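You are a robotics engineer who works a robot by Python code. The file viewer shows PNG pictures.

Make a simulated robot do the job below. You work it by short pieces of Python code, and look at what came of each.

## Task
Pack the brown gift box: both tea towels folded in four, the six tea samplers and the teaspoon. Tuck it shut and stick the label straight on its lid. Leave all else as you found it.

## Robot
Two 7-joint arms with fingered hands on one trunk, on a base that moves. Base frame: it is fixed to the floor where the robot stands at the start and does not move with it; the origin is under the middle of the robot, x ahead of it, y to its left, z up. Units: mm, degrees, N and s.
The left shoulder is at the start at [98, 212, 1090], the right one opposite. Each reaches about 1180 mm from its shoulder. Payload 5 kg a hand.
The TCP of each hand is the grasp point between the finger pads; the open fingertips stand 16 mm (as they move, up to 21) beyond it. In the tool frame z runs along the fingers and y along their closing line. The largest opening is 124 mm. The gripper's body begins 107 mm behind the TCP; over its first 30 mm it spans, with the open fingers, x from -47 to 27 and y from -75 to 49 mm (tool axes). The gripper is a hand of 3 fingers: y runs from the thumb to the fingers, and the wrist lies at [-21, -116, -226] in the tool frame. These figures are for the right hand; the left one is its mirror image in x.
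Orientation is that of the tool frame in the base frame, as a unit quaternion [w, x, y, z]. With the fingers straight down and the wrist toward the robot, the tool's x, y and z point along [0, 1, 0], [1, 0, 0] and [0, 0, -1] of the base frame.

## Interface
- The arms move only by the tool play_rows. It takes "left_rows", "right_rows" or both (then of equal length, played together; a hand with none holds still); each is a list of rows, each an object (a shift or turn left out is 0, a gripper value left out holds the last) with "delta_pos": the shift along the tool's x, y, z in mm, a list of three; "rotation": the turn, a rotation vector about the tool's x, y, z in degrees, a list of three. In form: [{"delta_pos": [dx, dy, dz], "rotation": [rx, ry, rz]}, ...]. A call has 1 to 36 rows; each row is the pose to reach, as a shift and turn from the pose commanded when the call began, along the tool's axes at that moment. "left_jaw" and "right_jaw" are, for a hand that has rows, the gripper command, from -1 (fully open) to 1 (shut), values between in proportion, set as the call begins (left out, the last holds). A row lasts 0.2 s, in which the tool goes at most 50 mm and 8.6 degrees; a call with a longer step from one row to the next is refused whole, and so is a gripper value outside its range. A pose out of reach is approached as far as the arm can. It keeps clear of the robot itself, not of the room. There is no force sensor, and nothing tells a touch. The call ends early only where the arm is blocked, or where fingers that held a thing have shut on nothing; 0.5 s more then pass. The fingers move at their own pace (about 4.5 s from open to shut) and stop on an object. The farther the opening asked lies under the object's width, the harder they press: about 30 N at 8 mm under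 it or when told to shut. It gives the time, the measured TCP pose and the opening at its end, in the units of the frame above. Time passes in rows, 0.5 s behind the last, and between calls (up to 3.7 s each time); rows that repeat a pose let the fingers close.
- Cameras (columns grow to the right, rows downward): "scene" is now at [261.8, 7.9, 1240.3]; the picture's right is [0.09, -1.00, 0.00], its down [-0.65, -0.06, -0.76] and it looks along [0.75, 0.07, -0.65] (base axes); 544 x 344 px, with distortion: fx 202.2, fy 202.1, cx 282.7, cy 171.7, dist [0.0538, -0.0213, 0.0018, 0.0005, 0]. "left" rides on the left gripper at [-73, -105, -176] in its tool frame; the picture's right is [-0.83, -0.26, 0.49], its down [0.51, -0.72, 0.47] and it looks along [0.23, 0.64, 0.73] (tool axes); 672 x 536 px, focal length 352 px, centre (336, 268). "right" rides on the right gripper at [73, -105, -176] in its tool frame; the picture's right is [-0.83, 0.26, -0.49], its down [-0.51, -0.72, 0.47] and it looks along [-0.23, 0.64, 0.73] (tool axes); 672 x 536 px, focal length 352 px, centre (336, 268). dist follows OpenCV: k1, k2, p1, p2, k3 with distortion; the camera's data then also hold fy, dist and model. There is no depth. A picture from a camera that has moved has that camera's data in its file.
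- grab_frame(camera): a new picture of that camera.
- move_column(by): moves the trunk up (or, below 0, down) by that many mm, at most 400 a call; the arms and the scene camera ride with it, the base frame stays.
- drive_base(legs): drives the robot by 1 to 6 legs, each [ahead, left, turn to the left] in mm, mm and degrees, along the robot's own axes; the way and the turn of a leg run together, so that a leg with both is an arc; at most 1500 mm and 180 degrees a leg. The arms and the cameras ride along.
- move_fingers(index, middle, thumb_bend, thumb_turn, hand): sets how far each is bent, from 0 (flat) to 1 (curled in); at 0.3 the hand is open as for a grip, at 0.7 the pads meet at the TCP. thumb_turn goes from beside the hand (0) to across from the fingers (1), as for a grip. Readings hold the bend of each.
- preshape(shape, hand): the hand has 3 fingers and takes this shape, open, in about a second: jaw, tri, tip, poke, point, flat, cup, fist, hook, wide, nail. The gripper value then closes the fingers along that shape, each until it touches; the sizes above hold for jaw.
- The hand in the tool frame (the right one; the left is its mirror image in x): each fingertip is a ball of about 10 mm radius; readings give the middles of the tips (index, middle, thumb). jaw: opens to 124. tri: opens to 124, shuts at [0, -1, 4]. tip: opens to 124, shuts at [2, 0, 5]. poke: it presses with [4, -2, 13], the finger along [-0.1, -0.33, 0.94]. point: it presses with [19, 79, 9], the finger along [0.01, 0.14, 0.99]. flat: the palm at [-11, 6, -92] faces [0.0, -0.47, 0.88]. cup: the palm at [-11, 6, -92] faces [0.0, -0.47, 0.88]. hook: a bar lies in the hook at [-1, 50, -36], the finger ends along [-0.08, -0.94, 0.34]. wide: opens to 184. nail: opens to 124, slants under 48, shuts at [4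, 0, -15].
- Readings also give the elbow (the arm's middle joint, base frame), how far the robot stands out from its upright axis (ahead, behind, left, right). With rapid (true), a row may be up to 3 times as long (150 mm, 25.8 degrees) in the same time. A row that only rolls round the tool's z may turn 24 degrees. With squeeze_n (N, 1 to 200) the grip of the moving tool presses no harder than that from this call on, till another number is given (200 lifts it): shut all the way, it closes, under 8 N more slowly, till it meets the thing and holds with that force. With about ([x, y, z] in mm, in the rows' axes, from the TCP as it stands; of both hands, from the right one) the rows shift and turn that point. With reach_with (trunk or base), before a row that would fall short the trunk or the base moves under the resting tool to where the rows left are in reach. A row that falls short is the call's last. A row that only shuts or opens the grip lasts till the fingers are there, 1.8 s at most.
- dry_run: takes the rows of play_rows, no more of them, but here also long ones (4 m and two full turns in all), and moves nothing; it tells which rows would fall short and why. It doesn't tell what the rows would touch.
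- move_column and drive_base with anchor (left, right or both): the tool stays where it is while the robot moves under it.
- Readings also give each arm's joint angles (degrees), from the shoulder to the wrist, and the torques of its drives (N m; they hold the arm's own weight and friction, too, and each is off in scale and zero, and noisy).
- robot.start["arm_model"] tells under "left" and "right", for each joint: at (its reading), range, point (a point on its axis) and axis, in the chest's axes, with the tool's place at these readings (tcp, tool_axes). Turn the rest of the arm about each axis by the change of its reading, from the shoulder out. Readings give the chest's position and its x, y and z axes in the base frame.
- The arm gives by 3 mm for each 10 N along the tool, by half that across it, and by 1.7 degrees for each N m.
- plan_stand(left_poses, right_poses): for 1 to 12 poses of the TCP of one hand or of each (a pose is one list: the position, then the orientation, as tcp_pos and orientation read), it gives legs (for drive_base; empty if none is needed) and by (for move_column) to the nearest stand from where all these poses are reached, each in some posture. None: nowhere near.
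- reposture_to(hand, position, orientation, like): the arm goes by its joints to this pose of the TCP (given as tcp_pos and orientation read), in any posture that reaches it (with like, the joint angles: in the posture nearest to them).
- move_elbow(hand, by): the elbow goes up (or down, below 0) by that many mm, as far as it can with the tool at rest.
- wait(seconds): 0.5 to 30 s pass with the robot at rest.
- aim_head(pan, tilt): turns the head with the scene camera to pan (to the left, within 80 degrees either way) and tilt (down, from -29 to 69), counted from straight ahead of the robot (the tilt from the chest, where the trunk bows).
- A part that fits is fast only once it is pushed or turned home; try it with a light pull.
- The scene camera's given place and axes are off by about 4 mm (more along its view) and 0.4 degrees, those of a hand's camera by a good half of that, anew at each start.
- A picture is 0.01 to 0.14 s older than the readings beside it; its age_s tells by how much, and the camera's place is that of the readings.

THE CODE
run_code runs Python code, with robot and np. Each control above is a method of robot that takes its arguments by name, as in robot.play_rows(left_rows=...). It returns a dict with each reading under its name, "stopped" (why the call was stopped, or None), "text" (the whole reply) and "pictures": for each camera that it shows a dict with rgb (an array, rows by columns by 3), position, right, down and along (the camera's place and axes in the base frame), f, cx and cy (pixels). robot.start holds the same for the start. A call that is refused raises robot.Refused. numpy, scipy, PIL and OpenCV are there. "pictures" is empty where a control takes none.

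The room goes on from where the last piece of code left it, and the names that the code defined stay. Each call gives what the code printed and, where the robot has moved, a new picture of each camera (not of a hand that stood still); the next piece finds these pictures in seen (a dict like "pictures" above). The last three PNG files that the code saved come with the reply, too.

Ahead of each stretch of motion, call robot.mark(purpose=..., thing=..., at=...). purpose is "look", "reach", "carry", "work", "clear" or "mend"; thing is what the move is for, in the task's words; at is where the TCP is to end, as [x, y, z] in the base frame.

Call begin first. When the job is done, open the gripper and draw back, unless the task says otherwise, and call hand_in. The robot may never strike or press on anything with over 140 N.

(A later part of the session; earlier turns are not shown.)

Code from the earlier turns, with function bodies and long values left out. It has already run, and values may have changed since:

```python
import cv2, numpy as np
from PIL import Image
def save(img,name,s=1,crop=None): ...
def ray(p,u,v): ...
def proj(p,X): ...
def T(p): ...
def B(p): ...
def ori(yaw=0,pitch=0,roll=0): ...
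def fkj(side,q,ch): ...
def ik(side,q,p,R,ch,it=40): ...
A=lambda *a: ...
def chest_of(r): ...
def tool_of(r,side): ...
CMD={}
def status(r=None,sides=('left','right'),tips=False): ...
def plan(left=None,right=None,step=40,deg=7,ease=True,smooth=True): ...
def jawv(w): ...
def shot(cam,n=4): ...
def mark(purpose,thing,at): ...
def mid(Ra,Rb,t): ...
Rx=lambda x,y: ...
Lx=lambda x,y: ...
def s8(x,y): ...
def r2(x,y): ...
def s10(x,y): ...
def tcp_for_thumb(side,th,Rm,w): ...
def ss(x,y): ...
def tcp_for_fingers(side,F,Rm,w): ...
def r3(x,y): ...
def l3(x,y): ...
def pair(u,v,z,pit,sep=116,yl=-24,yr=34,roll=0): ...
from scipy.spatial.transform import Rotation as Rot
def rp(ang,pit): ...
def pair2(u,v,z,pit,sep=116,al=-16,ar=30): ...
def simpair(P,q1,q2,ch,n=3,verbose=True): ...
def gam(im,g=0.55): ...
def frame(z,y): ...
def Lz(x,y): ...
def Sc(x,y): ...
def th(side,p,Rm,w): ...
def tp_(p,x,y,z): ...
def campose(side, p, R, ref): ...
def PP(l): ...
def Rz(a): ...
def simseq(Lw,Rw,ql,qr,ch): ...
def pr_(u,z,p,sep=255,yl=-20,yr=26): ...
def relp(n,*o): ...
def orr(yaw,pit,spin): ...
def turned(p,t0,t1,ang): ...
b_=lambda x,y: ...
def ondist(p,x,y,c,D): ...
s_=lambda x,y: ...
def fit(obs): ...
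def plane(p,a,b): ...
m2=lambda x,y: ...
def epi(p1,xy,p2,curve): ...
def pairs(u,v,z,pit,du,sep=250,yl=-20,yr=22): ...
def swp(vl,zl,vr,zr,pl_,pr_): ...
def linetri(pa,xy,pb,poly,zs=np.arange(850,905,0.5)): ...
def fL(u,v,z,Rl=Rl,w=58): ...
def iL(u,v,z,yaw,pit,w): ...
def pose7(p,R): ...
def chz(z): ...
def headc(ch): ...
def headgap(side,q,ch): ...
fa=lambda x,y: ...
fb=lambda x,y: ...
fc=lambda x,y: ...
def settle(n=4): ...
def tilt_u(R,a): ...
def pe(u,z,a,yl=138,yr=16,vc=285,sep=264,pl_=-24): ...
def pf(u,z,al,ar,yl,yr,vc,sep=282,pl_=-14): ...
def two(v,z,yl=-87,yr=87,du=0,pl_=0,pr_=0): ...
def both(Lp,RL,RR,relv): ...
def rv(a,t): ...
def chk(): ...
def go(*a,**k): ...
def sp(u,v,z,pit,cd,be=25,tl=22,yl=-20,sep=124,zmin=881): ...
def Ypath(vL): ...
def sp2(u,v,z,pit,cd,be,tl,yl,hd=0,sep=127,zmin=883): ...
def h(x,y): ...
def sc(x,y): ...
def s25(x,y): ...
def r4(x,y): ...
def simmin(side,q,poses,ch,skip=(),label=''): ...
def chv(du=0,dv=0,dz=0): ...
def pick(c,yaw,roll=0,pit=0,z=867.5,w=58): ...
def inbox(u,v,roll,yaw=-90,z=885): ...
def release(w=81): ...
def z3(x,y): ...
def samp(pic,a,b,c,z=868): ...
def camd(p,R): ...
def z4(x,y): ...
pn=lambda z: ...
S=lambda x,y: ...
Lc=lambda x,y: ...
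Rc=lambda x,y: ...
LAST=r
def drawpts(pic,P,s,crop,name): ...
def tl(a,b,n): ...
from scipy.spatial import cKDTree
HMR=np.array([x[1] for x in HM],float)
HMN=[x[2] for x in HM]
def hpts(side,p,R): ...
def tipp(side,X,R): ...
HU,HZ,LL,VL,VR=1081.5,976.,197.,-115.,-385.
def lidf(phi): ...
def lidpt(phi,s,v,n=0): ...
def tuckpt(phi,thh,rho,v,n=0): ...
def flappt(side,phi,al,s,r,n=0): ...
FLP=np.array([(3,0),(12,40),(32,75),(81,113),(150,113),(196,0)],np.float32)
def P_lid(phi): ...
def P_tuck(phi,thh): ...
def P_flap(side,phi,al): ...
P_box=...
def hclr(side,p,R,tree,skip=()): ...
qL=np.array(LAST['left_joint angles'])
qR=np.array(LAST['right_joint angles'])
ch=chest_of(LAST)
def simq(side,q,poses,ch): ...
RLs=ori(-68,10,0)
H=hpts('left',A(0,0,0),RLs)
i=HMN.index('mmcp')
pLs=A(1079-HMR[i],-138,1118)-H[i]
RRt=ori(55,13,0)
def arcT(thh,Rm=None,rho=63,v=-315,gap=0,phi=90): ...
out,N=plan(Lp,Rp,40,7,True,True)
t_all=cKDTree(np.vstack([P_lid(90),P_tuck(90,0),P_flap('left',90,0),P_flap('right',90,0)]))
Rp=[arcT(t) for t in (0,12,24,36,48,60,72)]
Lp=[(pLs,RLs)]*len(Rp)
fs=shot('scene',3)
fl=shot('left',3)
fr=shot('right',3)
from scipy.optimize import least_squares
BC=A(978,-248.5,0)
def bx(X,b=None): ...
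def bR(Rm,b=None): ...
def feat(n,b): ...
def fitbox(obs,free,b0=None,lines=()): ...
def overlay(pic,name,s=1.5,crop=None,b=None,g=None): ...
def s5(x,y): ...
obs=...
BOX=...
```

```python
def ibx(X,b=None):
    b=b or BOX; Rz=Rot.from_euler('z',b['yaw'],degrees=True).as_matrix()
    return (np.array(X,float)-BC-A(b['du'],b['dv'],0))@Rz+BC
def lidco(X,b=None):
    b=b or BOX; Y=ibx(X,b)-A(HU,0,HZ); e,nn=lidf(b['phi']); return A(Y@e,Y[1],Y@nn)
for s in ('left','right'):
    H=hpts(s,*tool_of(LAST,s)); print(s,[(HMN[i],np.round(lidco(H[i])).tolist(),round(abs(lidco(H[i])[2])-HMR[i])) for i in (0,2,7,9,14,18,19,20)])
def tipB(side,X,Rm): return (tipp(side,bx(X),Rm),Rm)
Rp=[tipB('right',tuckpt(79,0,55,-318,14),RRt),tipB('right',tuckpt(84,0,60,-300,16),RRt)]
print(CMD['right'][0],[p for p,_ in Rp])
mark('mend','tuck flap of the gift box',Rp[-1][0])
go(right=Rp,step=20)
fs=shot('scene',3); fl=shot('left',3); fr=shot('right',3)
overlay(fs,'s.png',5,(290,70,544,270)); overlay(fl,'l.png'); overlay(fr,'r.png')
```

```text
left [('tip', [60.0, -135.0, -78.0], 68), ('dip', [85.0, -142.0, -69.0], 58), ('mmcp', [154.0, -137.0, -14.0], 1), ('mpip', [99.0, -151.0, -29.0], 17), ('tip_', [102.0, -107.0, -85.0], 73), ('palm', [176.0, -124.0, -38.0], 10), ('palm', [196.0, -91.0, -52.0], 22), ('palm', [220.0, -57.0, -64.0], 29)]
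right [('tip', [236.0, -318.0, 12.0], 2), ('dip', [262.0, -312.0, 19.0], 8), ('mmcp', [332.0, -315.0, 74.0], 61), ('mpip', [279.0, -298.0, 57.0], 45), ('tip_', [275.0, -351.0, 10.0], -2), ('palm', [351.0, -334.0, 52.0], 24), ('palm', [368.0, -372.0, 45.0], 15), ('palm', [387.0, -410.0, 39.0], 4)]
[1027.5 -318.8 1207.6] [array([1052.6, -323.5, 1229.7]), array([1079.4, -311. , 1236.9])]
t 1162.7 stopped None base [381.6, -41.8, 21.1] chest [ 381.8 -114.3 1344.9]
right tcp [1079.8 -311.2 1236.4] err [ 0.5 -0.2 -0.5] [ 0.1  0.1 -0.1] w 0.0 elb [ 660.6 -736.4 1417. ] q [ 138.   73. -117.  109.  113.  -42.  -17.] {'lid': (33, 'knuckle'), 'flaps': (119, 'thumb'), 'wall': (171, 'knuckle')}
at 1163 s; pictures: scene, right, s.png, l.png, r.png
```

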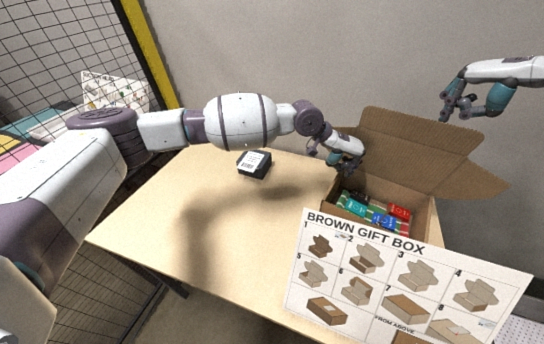

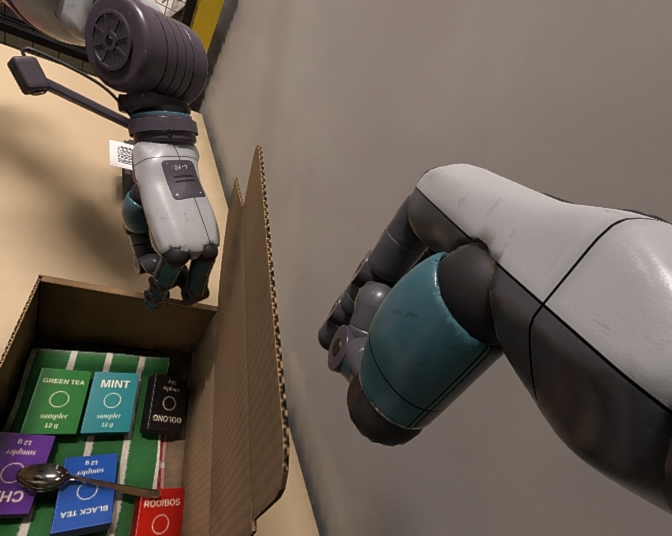

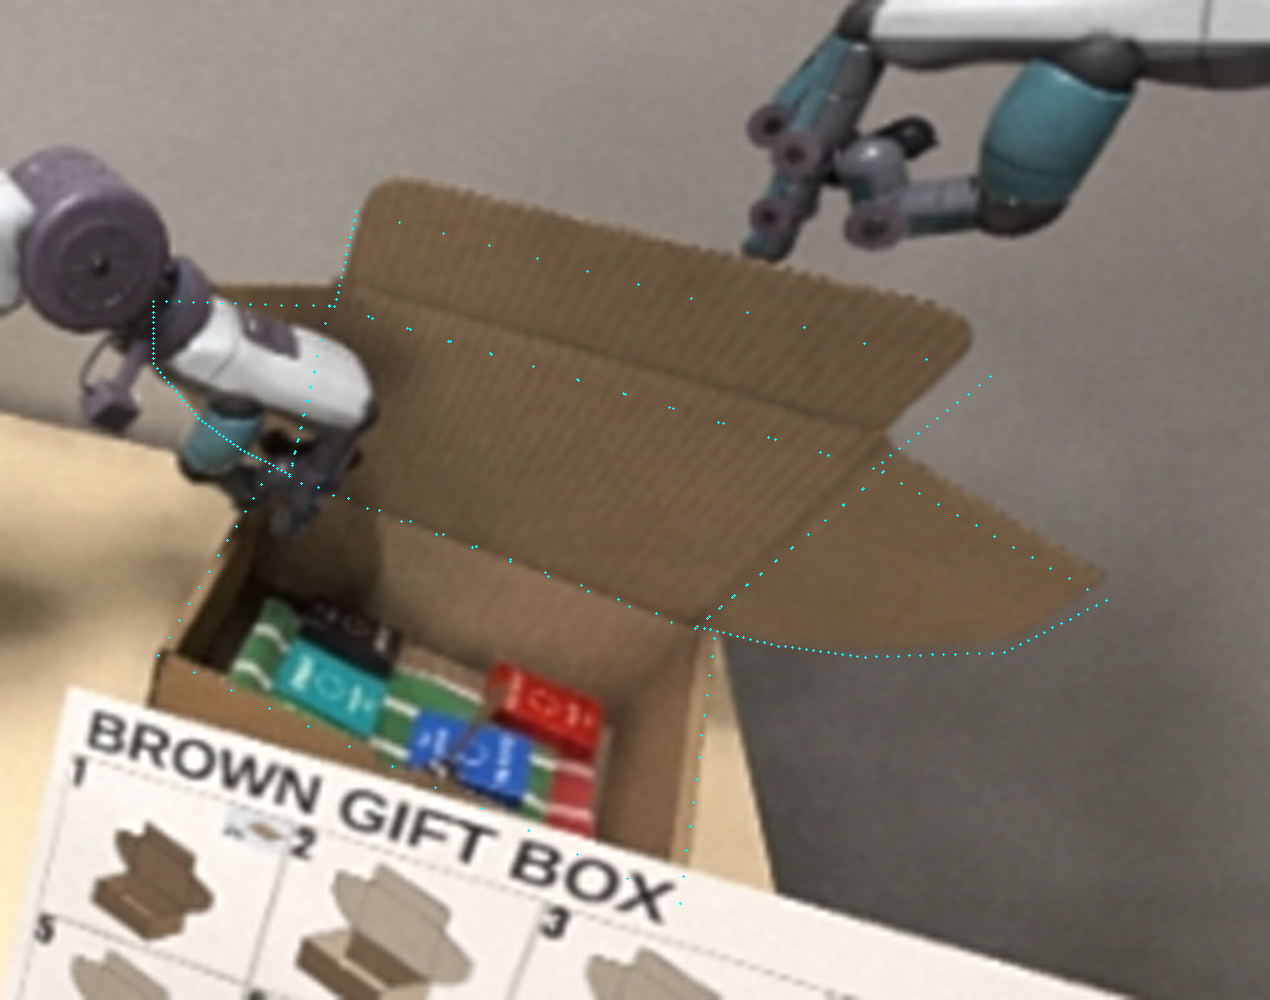

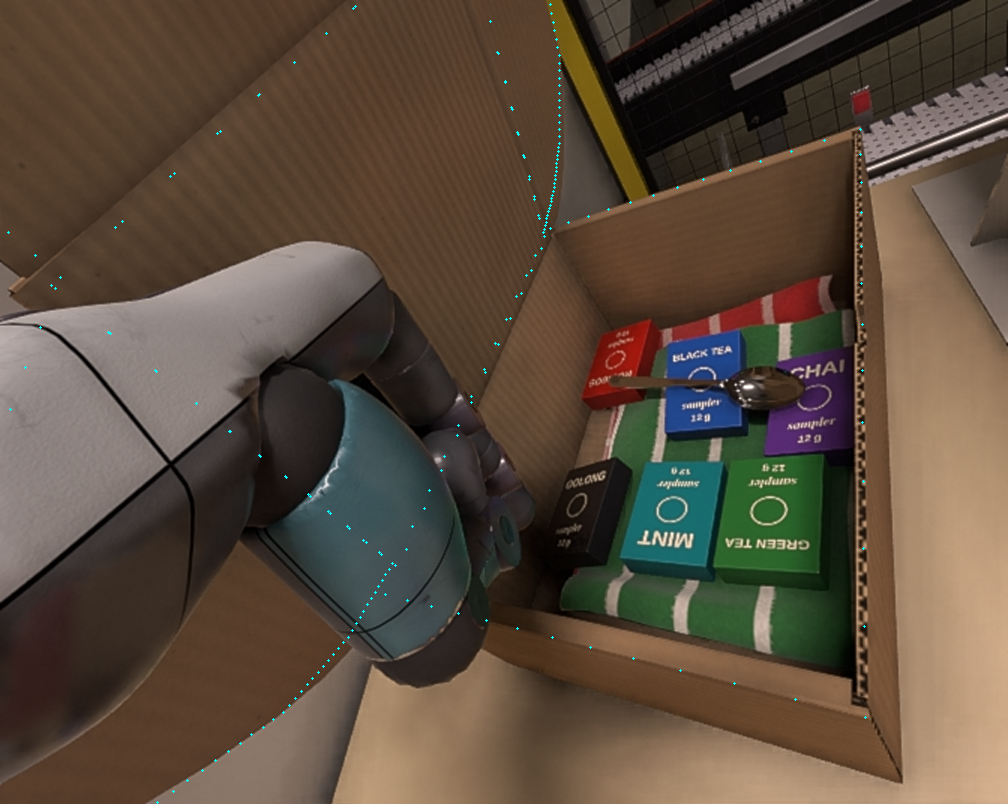

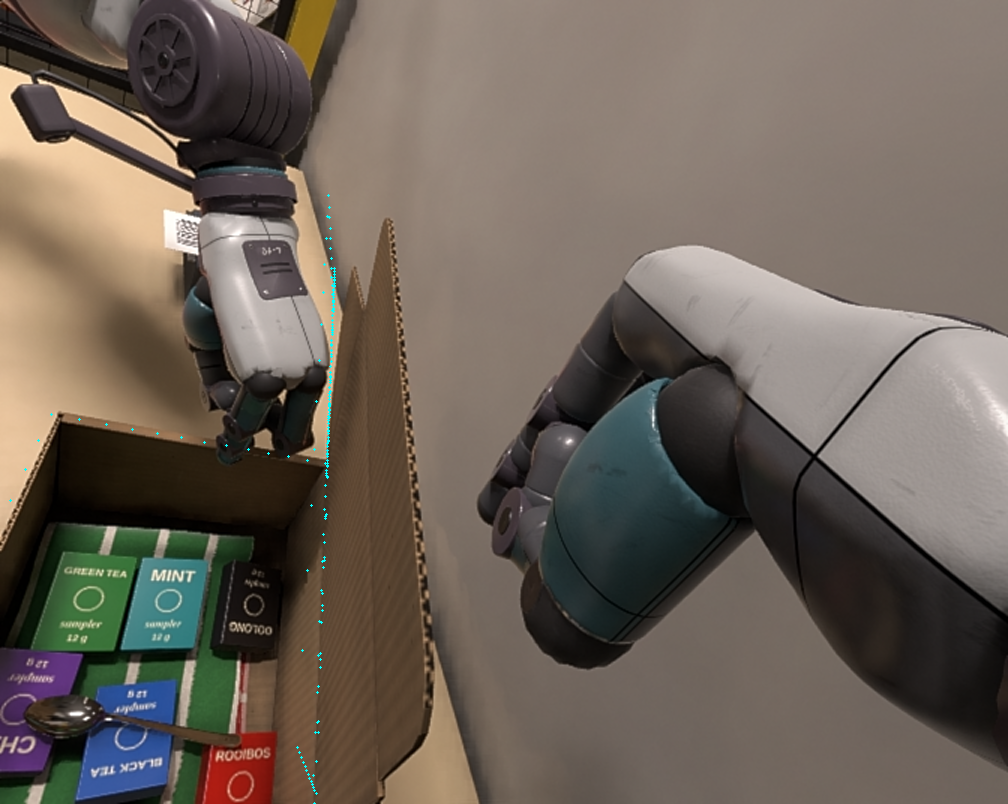

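```python
obs=[(fl,'FLt',*h(867,706)),(fl,'FLb',*h(902,783)),(fl,'FRt',*h(860,128)),(fl,'CL',*h(17,291)),
     (fr,'FLt',*h(60,413)),(fr,'HL',*h(326,465)),(fr,'CL',*h(362,308)),(fr,'CR',*h(380,780)),(fr,'L1',*h(354,267)),
     (fs,'FLt',*s5(162,650)),(fs,'CR',*s5(888,435)),(fs,'R1',*s5(1105,577))]
BOX=fitbox(obs,['du','dv','yaw','phi','th','aR'],lines=[(fs,'TL','TR',*s5(500,197)),(fs,'TL','TR',*s5(700,240)),(fr,'TL','TR',*h(398,330)),(fr,'TL','TR',*h(420,560))])
for s in ('left','right'):
    H=hpts(s,*tool_of(LAST,s)); print(s,[(HMN[i],np.round(lidco(H[i])).tolist(),round(abs(lidco(H[i])[2])-HMR[i])) for i in (0,2,7,9,14,18,19,20)])
def trees(b,parts=('lid','tuck','L','R')):
    P={'lid':lambda:P_lid(b['phi']),'tuck':lambda:P_tuck(b['phi'],b['th']),'L':lambda:P_flap('left',b['phi'],b['aL']),'R':lambda:P_flap('right',b['phi'],b['aR']),'box':lambda:P_box}
    return cKDTree(bx(np.vstack([P[k]() for k in parts]),b))
def bb(**k): b=dict(BOX); b.update(k); return b
def handhand(L,Rr):
    a=hpts('left',*L); c=hpts('right',*Rr); d=np.linalg.norm(a[:,None]-c[None],axis=2)-HMR[:,None]-HMR[None]
    i,j=np.unravel_index(d.argmin(),d.shape); return round(d[i,j]),HMN[i],HMN[j]
qL=np.array(LAST['left_joint angles']); qR=np.array(LAST['right_joint angles']); ch=chest_of(LAST)
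RRt=ori(55,13,0)
for t in (0,20,40,50,60,75,90):
    b=bb(phi=72.3,th=t); Rr=tipB('right',tuckpt(72.3,t,66,-140,12),RRt)
    print(t,np.round(Rr[0]),'R-panels',hclr('right',*Rr,trees(b),('tip','d0')),'L-tuck',hclr('left',*CMD['left'],trees(b,('tuck',))),handhand(CMD['left'],Rr),np.round(ik('right',qR,*Rr,ch,80)[0]))
```

```text
{'du': 22.0, 'dv': 12.6, 'yaw': -12.1, 'phi': 78.0, 'th': 0.4, 'aL': 0.0, 'aR': -0.5}
[('lFLt', 3.6), ('lFLb', 2.5), ('lFRt', 3.0), ('lCL', 2.1), ('rFLt', 4.7), ('rHL', 3.7), ('rCL', 1.8), ('rCR', 2.6), ('rL1', 2.6), ('sFLt', 4.1), ('sCR', 1.5), ('sR1', 0.2)] [ 1.1  3.1 -1.  -1.1]
left [('tip', [52.0, -136.0, -85.0], 75), ('dip', [78.0, -144.0, -78.0], 67), ('mmcp', [152.0, -139.0, -30.0], 17), ('mpip', [96.0, -152.0, -40.0], 28), ('tip_', [93.0, -108.0, -96.0], 84), ('palm', [171.0, -125.0, -56.0], 28), ('palm', [191.0, -92.0, -72.0], 42), ('palm', [213.0, -58.0, -86.0], 51)]
right [('tip', [254.0, -302.0, 41.0], 31), ('dip', [280.0, -296.0, 46.0], 35), ('mmcp', [355.0, -299.0, 93.0], 80), ('mpip', [300.0, -283.0, 82.0], 70), ('tip_', [292.0, -335.0, 35.0], 23), ('palm', [372.0, -318.0, 69.0], 41), ('palm', [388.0, -356.0, 60.0], 30), ('palm', [407.0, -394.0, 52.0], 17)]
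0 [1059. -141. 1234.] R-panels (9, 'dip') L-tuck (14, 'palm') (64, 'palm', 'tip') [ 140.   57. -121.  115.   96.  -32.   13.]
20 [1037. -136. 1227.] R-panels (16, 'dip') L-tuck (14, 'palm') (52, 'palm', 'tip') [ 140.   57. -122.  118.   92.  -31.   18.]
40 [1019. -132. 1213.] R-panels (21, 'dip') L-tuck (13, 'palm') (38, 'palm', 'tip') [ 140.   58. -123.  121.   86.  -31.   23.]
50 [1012. -131. 1203.] R-panels (24, 'dip') L-tuck (11, 'palm') (32, 'palm', 'tip') [ 140.   58. -123.  123.   84.  -30.   25.]
60 [1007. -130. 1193.] R-panels (25, 'dip') L-tuck (5, 'palm') (25, 'palm', 'tip') [ 139.   58. -123.  124.   81.  -30.   27.]
75 [1003. -129. 1176.] R-panels (26, 'dip') L-tuck (-2, 'palm') (17, 'palm', 'tip') [ 138.   58. -124.  124.   77.  -29.   30.]
90 [1003. -129. 1159.] R-panels (25, 'dip') L-tuck (-8, 'palm') (8, 'palm', 'tip') [ 136.   58. -125.  125.   74.  -28.   32.]
at 1163 s; pictures: none, as the robot has not moved
```

```python
RRt=ori(58,13,0)
Rp=[tipB('right',tuckpt(78,0,64,-180,30),RRt),tipB('right',tuckpt(78,0,66,-140,18),RRt)]
simmin('right',qR,Rp,ch,skip=('lid','flaps'))
mark('reach','tuck flap of the gift box',Rp[-1][0])
go(right=Rp,step=35)
Rp=[tipB('right',tuckpt(72.5,t,66,-138,12),RRt) for t in (0,12,24,36,48)]
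mark('work','tuck flap of the gift box',Rp[-1][0])
go(right=Rp,step=12)
fs=shot('scene',3); fl=shot('left',3); fr=shot('right',3)
b=bb(phi=72.5,th=48)
overlay(fs,'s.png',5,(290,70,544,270),b); overlay(fl,'l.png',b=b); overlay(fr,'r.png',b=b)
```

```text
[1094 -189 1241] err 0 q [ 136   60 -117  108  110  -36   -7] elb [ 736 -674 1462] {}
 [1090 -147 1241] err 0 q [ 137   56 -118  109  107  -33   -1] elb [ 756 -649 1479] {}
t 1164.4 stopped None base [381.6, -41.8, 21.0] chest [ 381.8 -114.2 1344.5]
right tcp [1090.6 -147.1 1240.4] err [ 0.5  0.4 -0.3] [-0.1  0.2  0.1] w 0.0 elb [ 756.2 -647.8 1480. ] q [ 137.   55. -119.  109.  107.  -33.   -2.] {'lid': (34, 'thumb'), 'flaps': (121, 'thumb'), 'wall': (160, 'knuckle')}
t 1166.6 stopped None base [381.6, -41.8, 21.1] chest [ 381.7 -114.1 1345.2]
right tcp [1017.2 -128.6 1208. ] err [2.2 0.7 2.2] [ 0.2 -0.1  0.1] w 0.0 elb [ 739.1 -660.7 1487. ] q [ 141.   57. -124.  121.   92.  -28.   16.] {'lid': (32, 'knuckle'), 'flaps': (105, 'knuckle'), 'sign': (227, 'thumb')}
at 1167 s; pictures: scene, right, s.png, l.png, r.png
```

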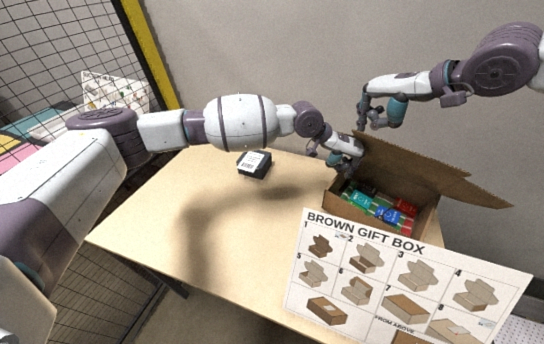

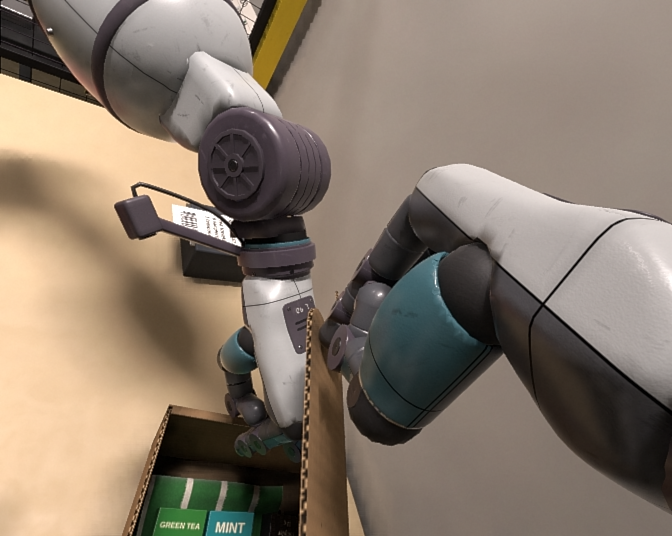

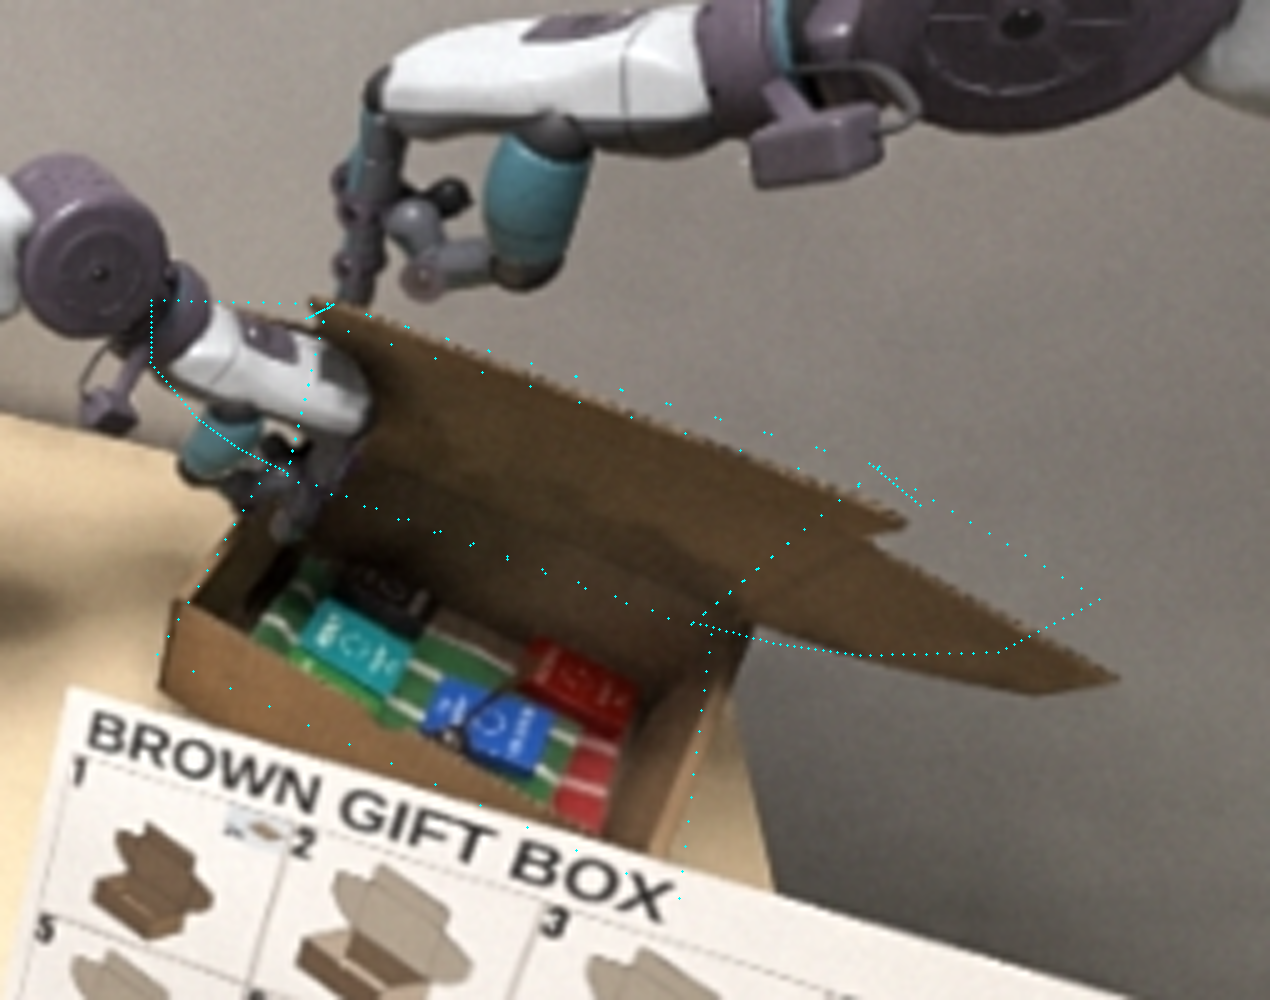

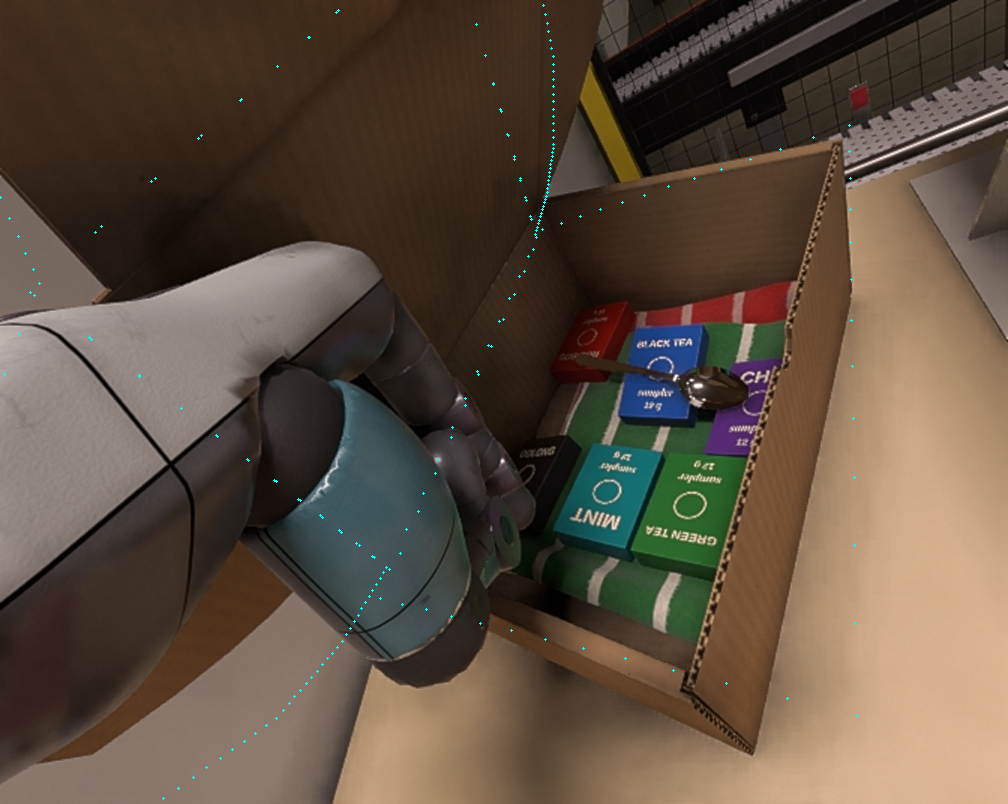

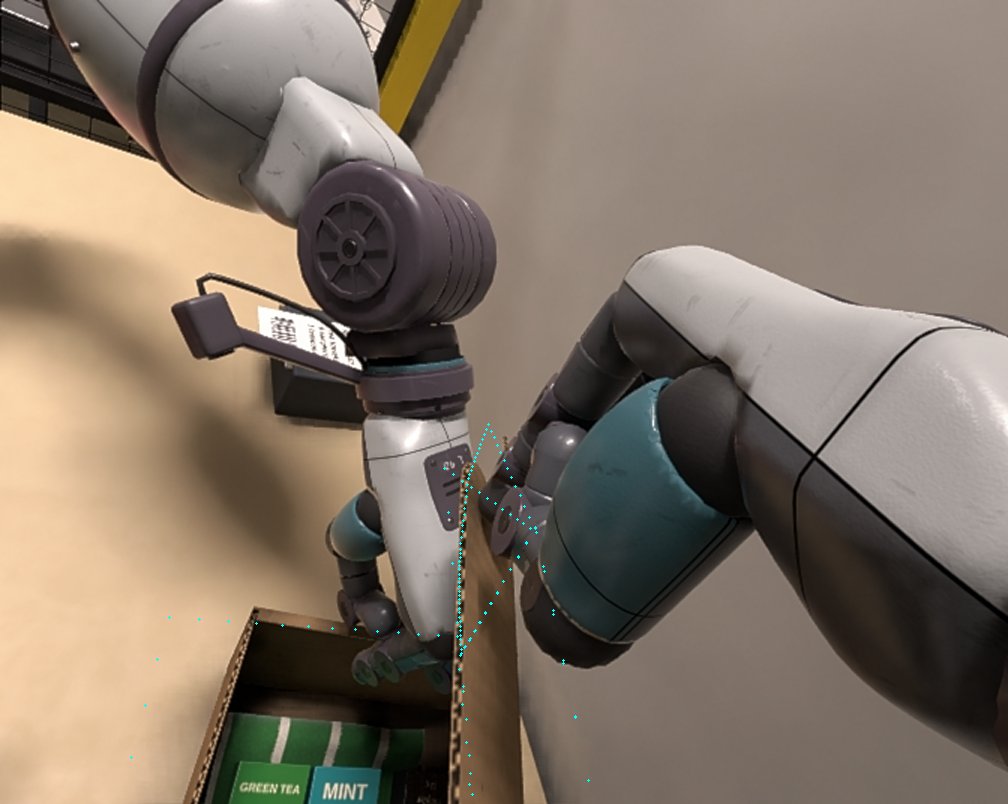

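```python
obs=[(fl,'FLt',*h(690,692)),(fl,'FLb',*h(752,753)),(fl,'FRt',*h(838,143)),(fl,'CL',*h(103,293)),(fl,'FRb',*h(852,292)),
     (fr,'FLt',*h(253,608)),(fr,'L1',*h(506,437)),
     (fs,'FLt',*s5(175,600)),(fs,'FLb',*s5(160,688)),(fs,'CR',*s5(868,538)),(fs,'R1',*s5(1118,678)),(fs,'R2',*s5(1038,693))]
BOXp=dict(BOX)
BOX=fitbox(obs,['du','dv','yaw','phi','th','aR'],lines=[(fs,'TL','TR',*s5(500,365)),(fs,'TL','TR',*s5(700,438)),(fr,'TL','TR',*h(462,560)),(fr,'TL','TR',*h(456,750))])
print([ (n,np.round(feat(n,BOX))) for n in ('FLb','FRb','BLb','BRb')])
r=robot.dry_run(right_rows=[{}]); print(r['text'][:300])
for s in ('left','right'):
    H=hpts(s,*tool_of(LAST,s)); print(s,[(HMN[i],np.round(lidco(H[i])).tolist(),round(abs(lidco(H[i])[2])-HMR[i])) for i in (0,2,7,9,14,18,19,20)])
status(LAST,tips=True)
overlay(fs,'s.png',5,(290,70,544,270),g=0.7); overlay(fl,'l.png',g=0.7); overlay(fr,'r.png',g=0.7)
```

```text
{'du': 47.5, 'dv': 0.4, 'yaw': -19.8, 'phi': 58.8, 'th': 17.6, 'aL': 0.0, 'aR': -3.1}
[('lFLt', 3.2), ('lFLb', 7.1), ('lFRt', 4.3), ('lCL', 9.0), ('lFRb', 6.0), ('rFLt', 3.4), ('rL1', 14.7), ('sFLt', 2.8), ('sFLb', 14.2), ('sCR', 1.2), ('sR1', 2.9), ('sR2', 4.1)] [ 3.8  4.6 -4.7 -5.1]
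[('FLb', array([979., -73., 850.])), ('FRb', array([ 878., -353.,  850.])), ('BLb', array([1175., -144.,  850.])), ('BRb', array([1074., -423.,  850.]))]
every row is in reach
right fingertips at the last pose, as now bent (base frame): [[1018.0, 80.0, 1203.0], [1027.0, 55.0, 1261.0], [1008.0, 65.0, 1254.0]]
left [('tip', [98.0, -133.0, -102.0], 92), ('dip', [120.0, -140.0, -87.0], 76), ('mmcp', [175.0, -132.0, -18.0], 5), ('mpip', [125.0, -145.0, -44.0], 32), ('tip_', [142.0, -108.0, -102.0], 90), ('palm', [203.0, -123.0, -38.0], 10), ('palm', [228.0, -92.0, -50.0], 20), ('palm', [256.0, -61.0, -60.0], 25)]
right [('tip', [276.0, -136.0, -15.0], 5), ('dip', [300.0, -131.0, -2.0], -9), ('mmcp', [355.0, -128.0, 67.0], 54), ('mpip', [309.0, -112.0, 35.0], 23), ('tip_', [310.0, -171.0, -3.0], -9), ('palm', [377.0, -152.0, 53.0], 25), ('palm', [391.0, -191.0, 56.0], 26), ('palm', [408.0, -231.0, 61.0], 26)]
t 1166.6 stopped None base [381.6, -41.8, 21.1] chest [ 381.7 -114.1 1345.2]
left tcp [1034.8 -125.  1011. ] err [-2.5  0.8 -1.6] [ 0.2 -0.6 -0.2] w 0.0 elb [ 737.3  383.6 1236.8] q [ 91.  32. -87. 100.  87. -42. -14.] {'flaps': (0, 'knuckle'), 'lid': (1, 'knuckle'), 'bleft': (93, 'thumb')}
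   tips [[-4.7, 1.2, 4.4], [13.7, -3.9, -56.3], [-7.9, -4.1, -49.6]] bend [0.71, 0.93, 1.0, 1.0] tau [41.55, 1.58, 21.8, 1.49, -0.09, 1.79, 0.21]
right tcp [1017.2 -128.6 1208. ] err [2.2 0.7 2.2] [ 0.2 -0.1  0.1] w 0.0 elb [ 739.1 -660.7 1487. ] q [ 141.   57. -124.  121.   92.  -28.   16.] {'lid': (32, 'knuckle'), 'flaps': (105, 'knuckle'), 'sign': (227, 'thumb')}
   tips [[4.2, 2.1, 4.4], [-13.1, -4.5, -56.7], [7.8, -4.1, -49.9]] bend [0.7, 0.93, 1.0, 1.0] tau [26.09, -9.06, 15.82, -2.98, 0.68, 0.12, 0.09]
at 1167 s; pictures: scene, s.png, l.png, r.png
```

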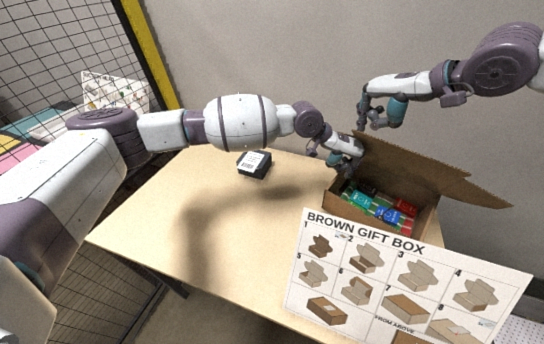

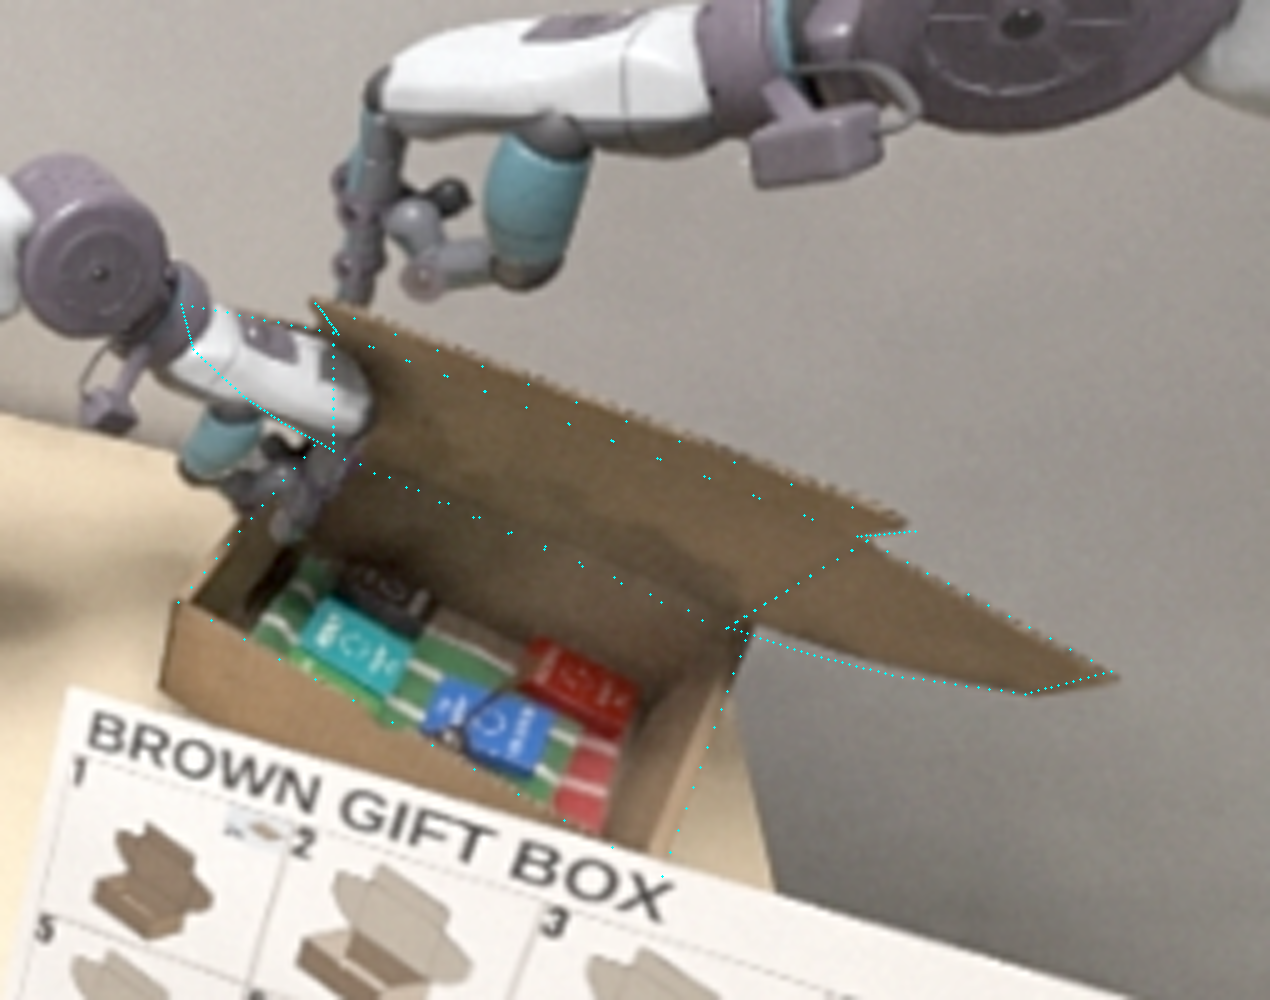

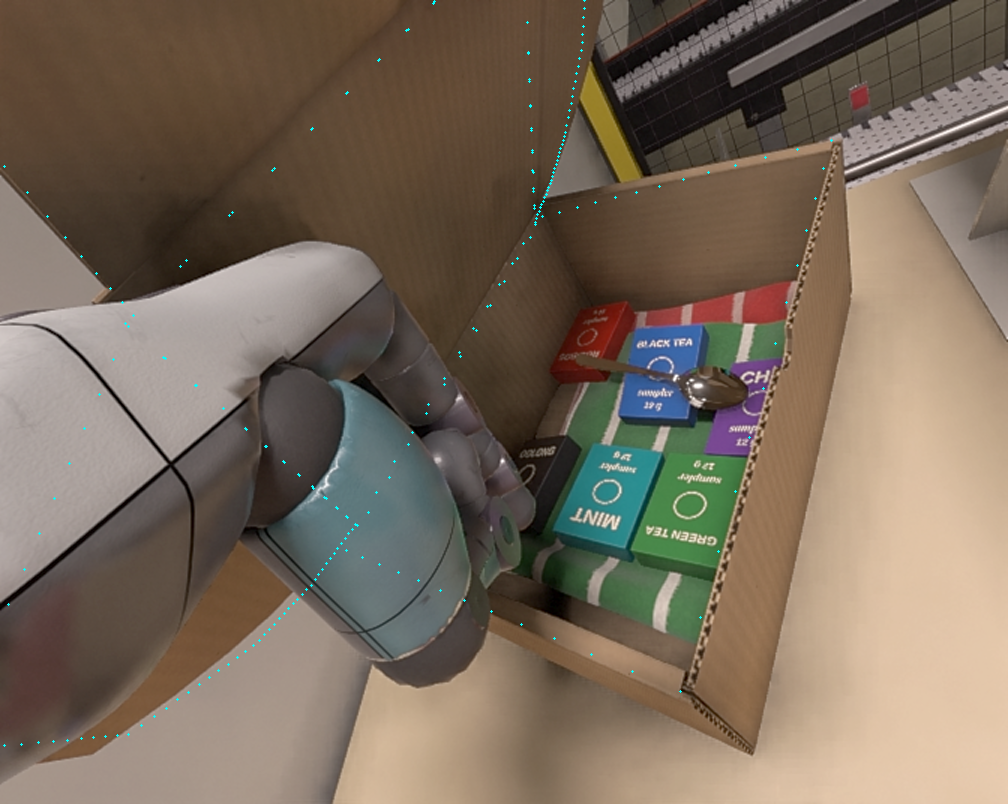

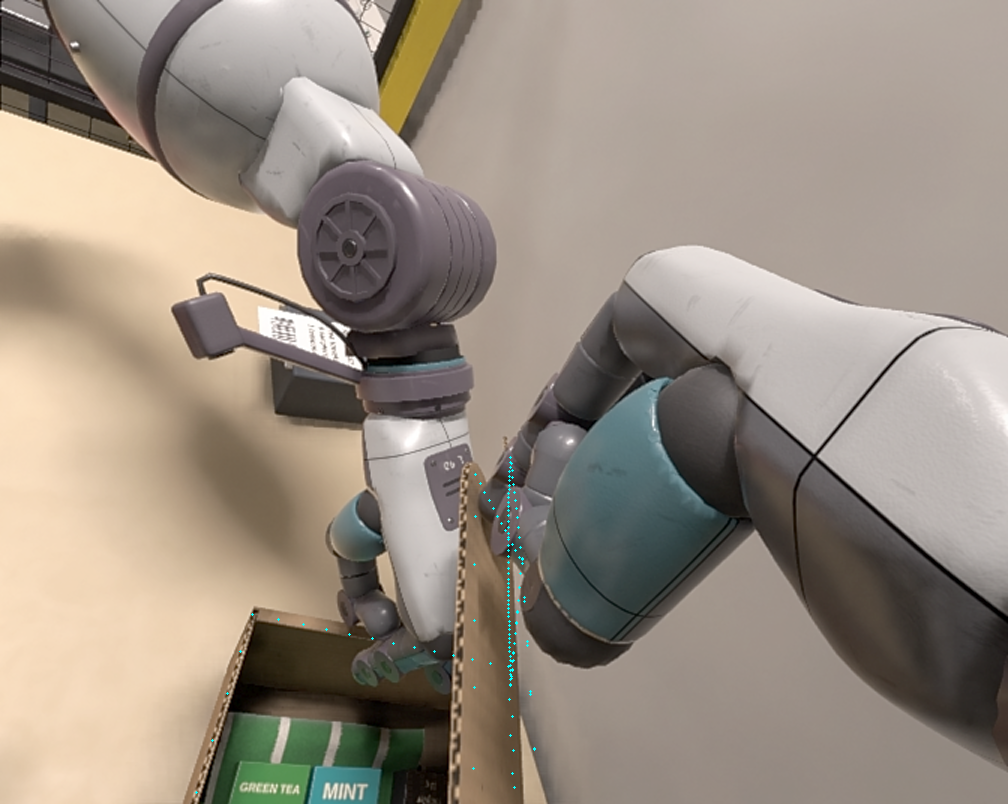

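```python
def bRot(b): return Rot.from_euler('ZYX',[b['yaw'],b.get('pit',0),b.get('rol',0)],degrees=True).as_matrix()
BC=A(978,-248.5,850)
def bx(X,b=None):
    b=b or BOX; return (np.array(X,float)-BC)@bRot(b).T+BC+A(b['du'],b['dv'],b.get('dz',0))
def ibx(X,b=None):
    b=b or BOX; return (np.array(X,float)-BC-A(b['du'],b['dv'],b.get('dz',0)))@bRot(b)+BC
BOX.update(dz=0,pit=0,rol=0)
BOX=fitbox(obs,['du','dv','yaw','phi','th','aR','aL','dz','pit','rol'],lines=[(fs,'TL','TR',*s5(500,365)),(fs,'TL','TR',*s5(700,438)),(fr,'TL','TR',*h(462,560)),(fr,'TL','TR',*h(456,750))])
print([ (n,np.round(feat(n,BOX))) for n in ('FLb','FRb','BLb','BRb')])
for s in ('left','right'):
    H=hpts(s,*tool_of(LAST,s)); print(s,[(HMN[i],np.round(lidco(H[i])).tolist(),round(abs(lidco(H[i])[2])-HMR[i])) for i in (0,2,7,9,14,18,19,20)])
q=np.array(LAST['left_joint angles']); tcp,Rt,pts,J=fkj('left',q,ch)
kn=hpts('left',tcp,Rt)[7]; ax=J[3:].T/300; Jp=np.cross(ax,kn-pts)/1000
dt=np.array(LAST['left_joint torques'])-A(38.18,1.5,18.49,3.21,0.03,1.03,-0.01)
print('F on left',-np.linalg.lstsq(Jp,dt,rcond=None)[0],dt,Jp@np.linalg.lstsq(Jp,dt,rcond=None)[0])
overlay(fs,'s.png',5,(290,70,544,270),g=0.7); overlay(fl,'l.png',g=0.7); overlay(fr,'r.png',g=0.7)
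```

```text
{'du': 54.1, 'dv': -0.1, 'yaw': -19.8, 'phi': 58.8, 'th': 10.5, 'aL': -0.7, 'aR': -0.6, 'dz': 11.4, 'pit': -4.3, 'rol': -0.1}
[('lFLt', 3.3), ('lFLb', 1.1), ('lFRt', 5.0), ('lCL', 2.4), ('lFRb', 3.8), ('rFLt', 1.5), ('rL1', 1.3), ('sFLt', 0.1), ('sFLb', 6.5), ('sCR', 1.9), ('sR1', 2.4), ('sR2', 1.0)] [-0.5  0.1  0.3 -0. ]
[('FLb', array([986., -74., 853.])), ('FRb', array([ 885., -353.,  854.])), ('BLb', array([1181., -144.,  869.])), ('BRb', array([1080., -424.,  870.]))]
left [('tip', [89.0, -136.0, -103.0], 93), ('dip', [109.0, -143.0, -86.0], 75), ('mmcp', [159.0, -135.0, -13.0], 0), ('mpip', [111.0, -147.0, -43.0], 31), ('tip_', [133.0, -110.0, -99.0], 87), ('palm', [188.0, -125.0, -31.0], 3), ('palm', [214.0, -95.0, -40.0], 10), ('palm', [243.0, -63.0, -48.0], 13)]
right [('tip', [259.0, -139.0, -2.0], -8), ('dip', [282.0, -133.0, 12.0], 1), ('mmcp', [332.0, -131.0, 85.0], 72), ('mpip', [288.0, -114.0, 50.0], 38), ('tip_', [292.0, -174.0, 13.0], 1), ('palm', [355.0, -155.0, 74.0], 46), ('palm', [369.0, -194.0, 77.0], 47), ('palm', [385.0, -233.0, 83.0], 48)]
F on left [-4.9  0.9 -3.6] [ 3.4  0.1  3.3 -1.7 -0.1  0.8  0.2] [ 3.4  0.1  3.2 -1.7 -0.2  1.1  0.2]
at 1167 s; pictures: s.png, l.png, r.png
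```

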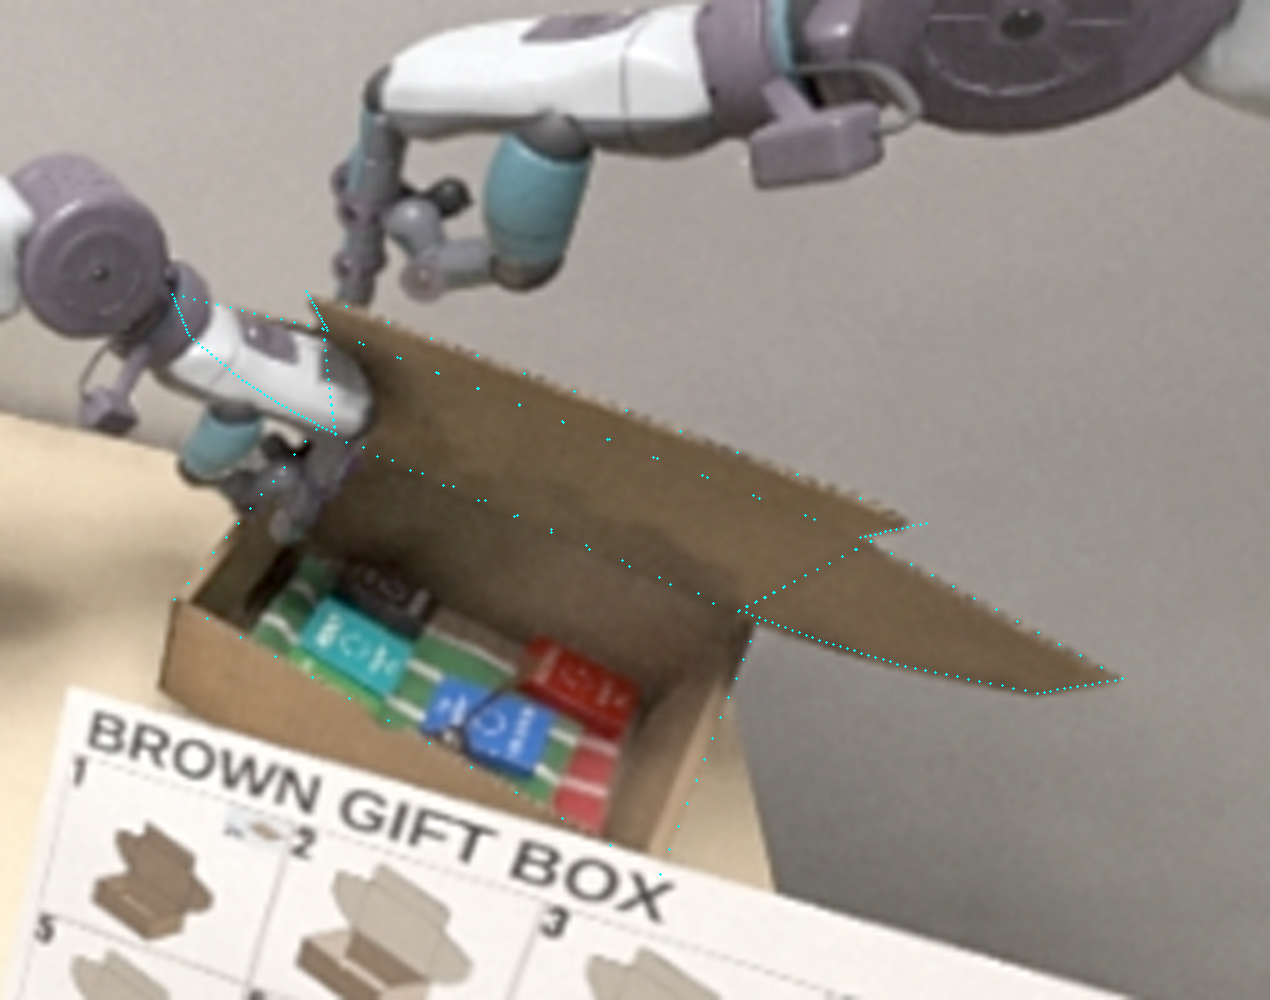

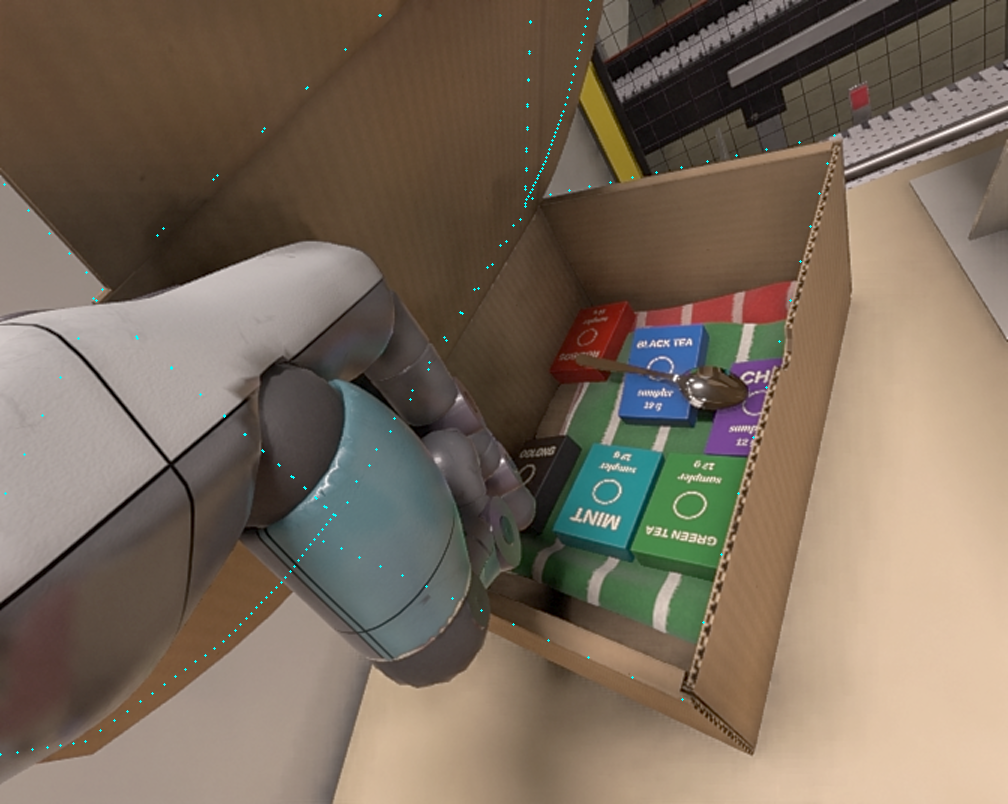

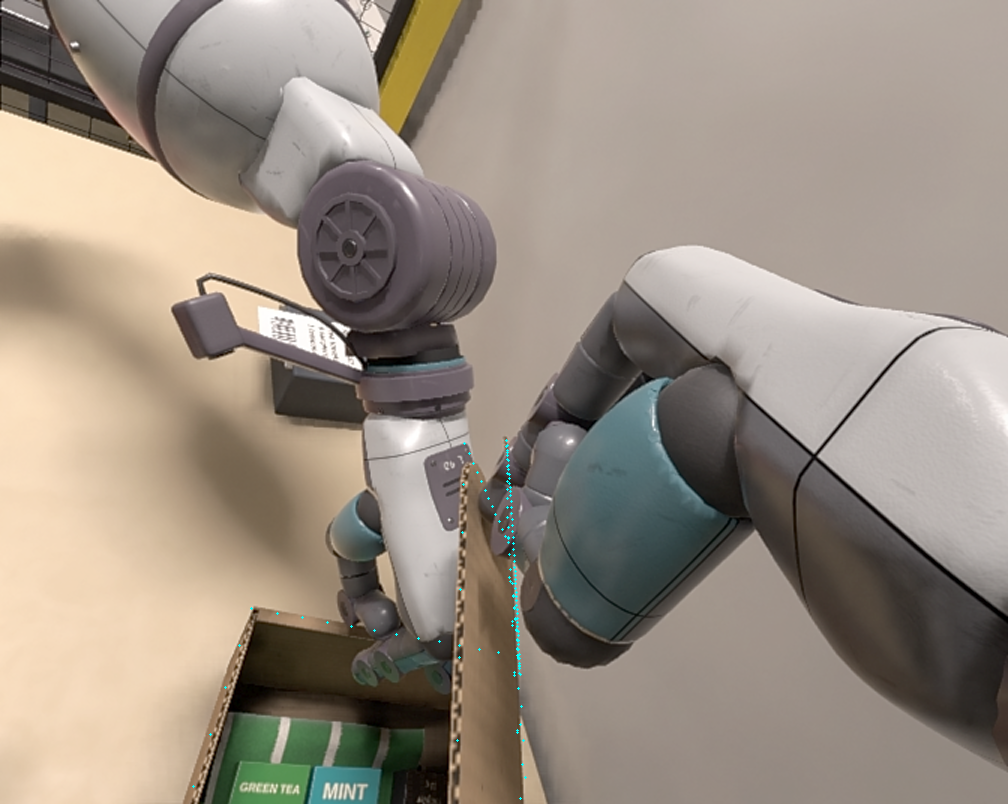

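```python
BOXt=dict(BOX)
BOX=bb(du=50,dz=0,pit=0,rol=0,phi=68,th=3,aL=0,aR=0)
p1=tipB('right',tuckpt(68,3,66,-142,22),RRt); print(CMD['right'][0],p1[0])
Rp=[((CMD['right'][0]+p1[0])/2+A(0,0,3),RRt),p1]
mark('mend','gift box (let it settle flat)',p1[0])
go(right=Rp,step=14)
fs=shot('scene',3); fl=shot('left',3); fr=shot('right',3)
status(LAST,tips=True)
overlay(fs,'s.png',5,(290,70,544,270),g=0.7); overlay(fl,'l.png',g=0.7); overlay(fr,'r.png',g=0.7)
```

```text
[1015.  -129.3 1205.8] [1086.9 -159.4 1231.4]
t 1168.9 stopped None base [381.6, -41.9, 21.0] chest [ 381.7 -114.2 1344.8]
right tcp [1087.2 -159.1 1231.6] err [0.3 0.3 0.2] [0.  0.2 0.1] w 0.0 elb [ 749.1 -656.5 1473. ] q [ 137.   57. -119.  109.  107.  -33.   -3.] {'lid': (27, 'thumb'), 'flaps': (113, 'thumb'), 'wall': (163, 'knuckle')}
t 1168.9 stopped None base [381.6, -41.9, 21.0] chest [ 381.7 -114.2 1344.8]
left tcp [1035.8 -125.2 1013.3] err [-1.5  0.6  0.7] [ 0.1  0.  -0. ] w 0.0 elb [ 738.1  382.6 1237.1] q [ 92.  32. -86. 100.  88. -42. -14.] {'flaps': (-2, 'knuckle'), 'lid': (-1, 'knuckle'), 'bleft': (95, 'thumb')}
   tips [[-4.7, 1.2, 4.4], [13.7, -3.9, -56.3], [-7.9, -4.1, -49.6]] bend [0.71, 0.93, 1.0, 1.0] tau [38.0, 1.0, 18.66, 2.54, 0.12, 0.86, 0.0]
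right tcp [1087.2 -159.1 1231.6] err [0.3 0.3 0.2] [0.  0.2 0.1] w 0.0 elb [ 749.1 -656.5 1473. ] q [ 137.   57. -119.  109.  107.  -33.   -3.] {'lid': (27, 'thumb'), 'flaps': (113, 'thumb'), 'wall': (163, 'knuckle')}
   tips [[4.8, -2.0, 2.8], [-13.1, -4.5, -56.7], [7.4, -3.0, -50.2]] bend [0.72, 0.93, 1.0, 1.0] tau [32.16, -8.36, 18.21, -5.01, 0.34, 0.96, 0.25]
at 1169 s; pictures: scene, right, s.png, l.png, r.png
```

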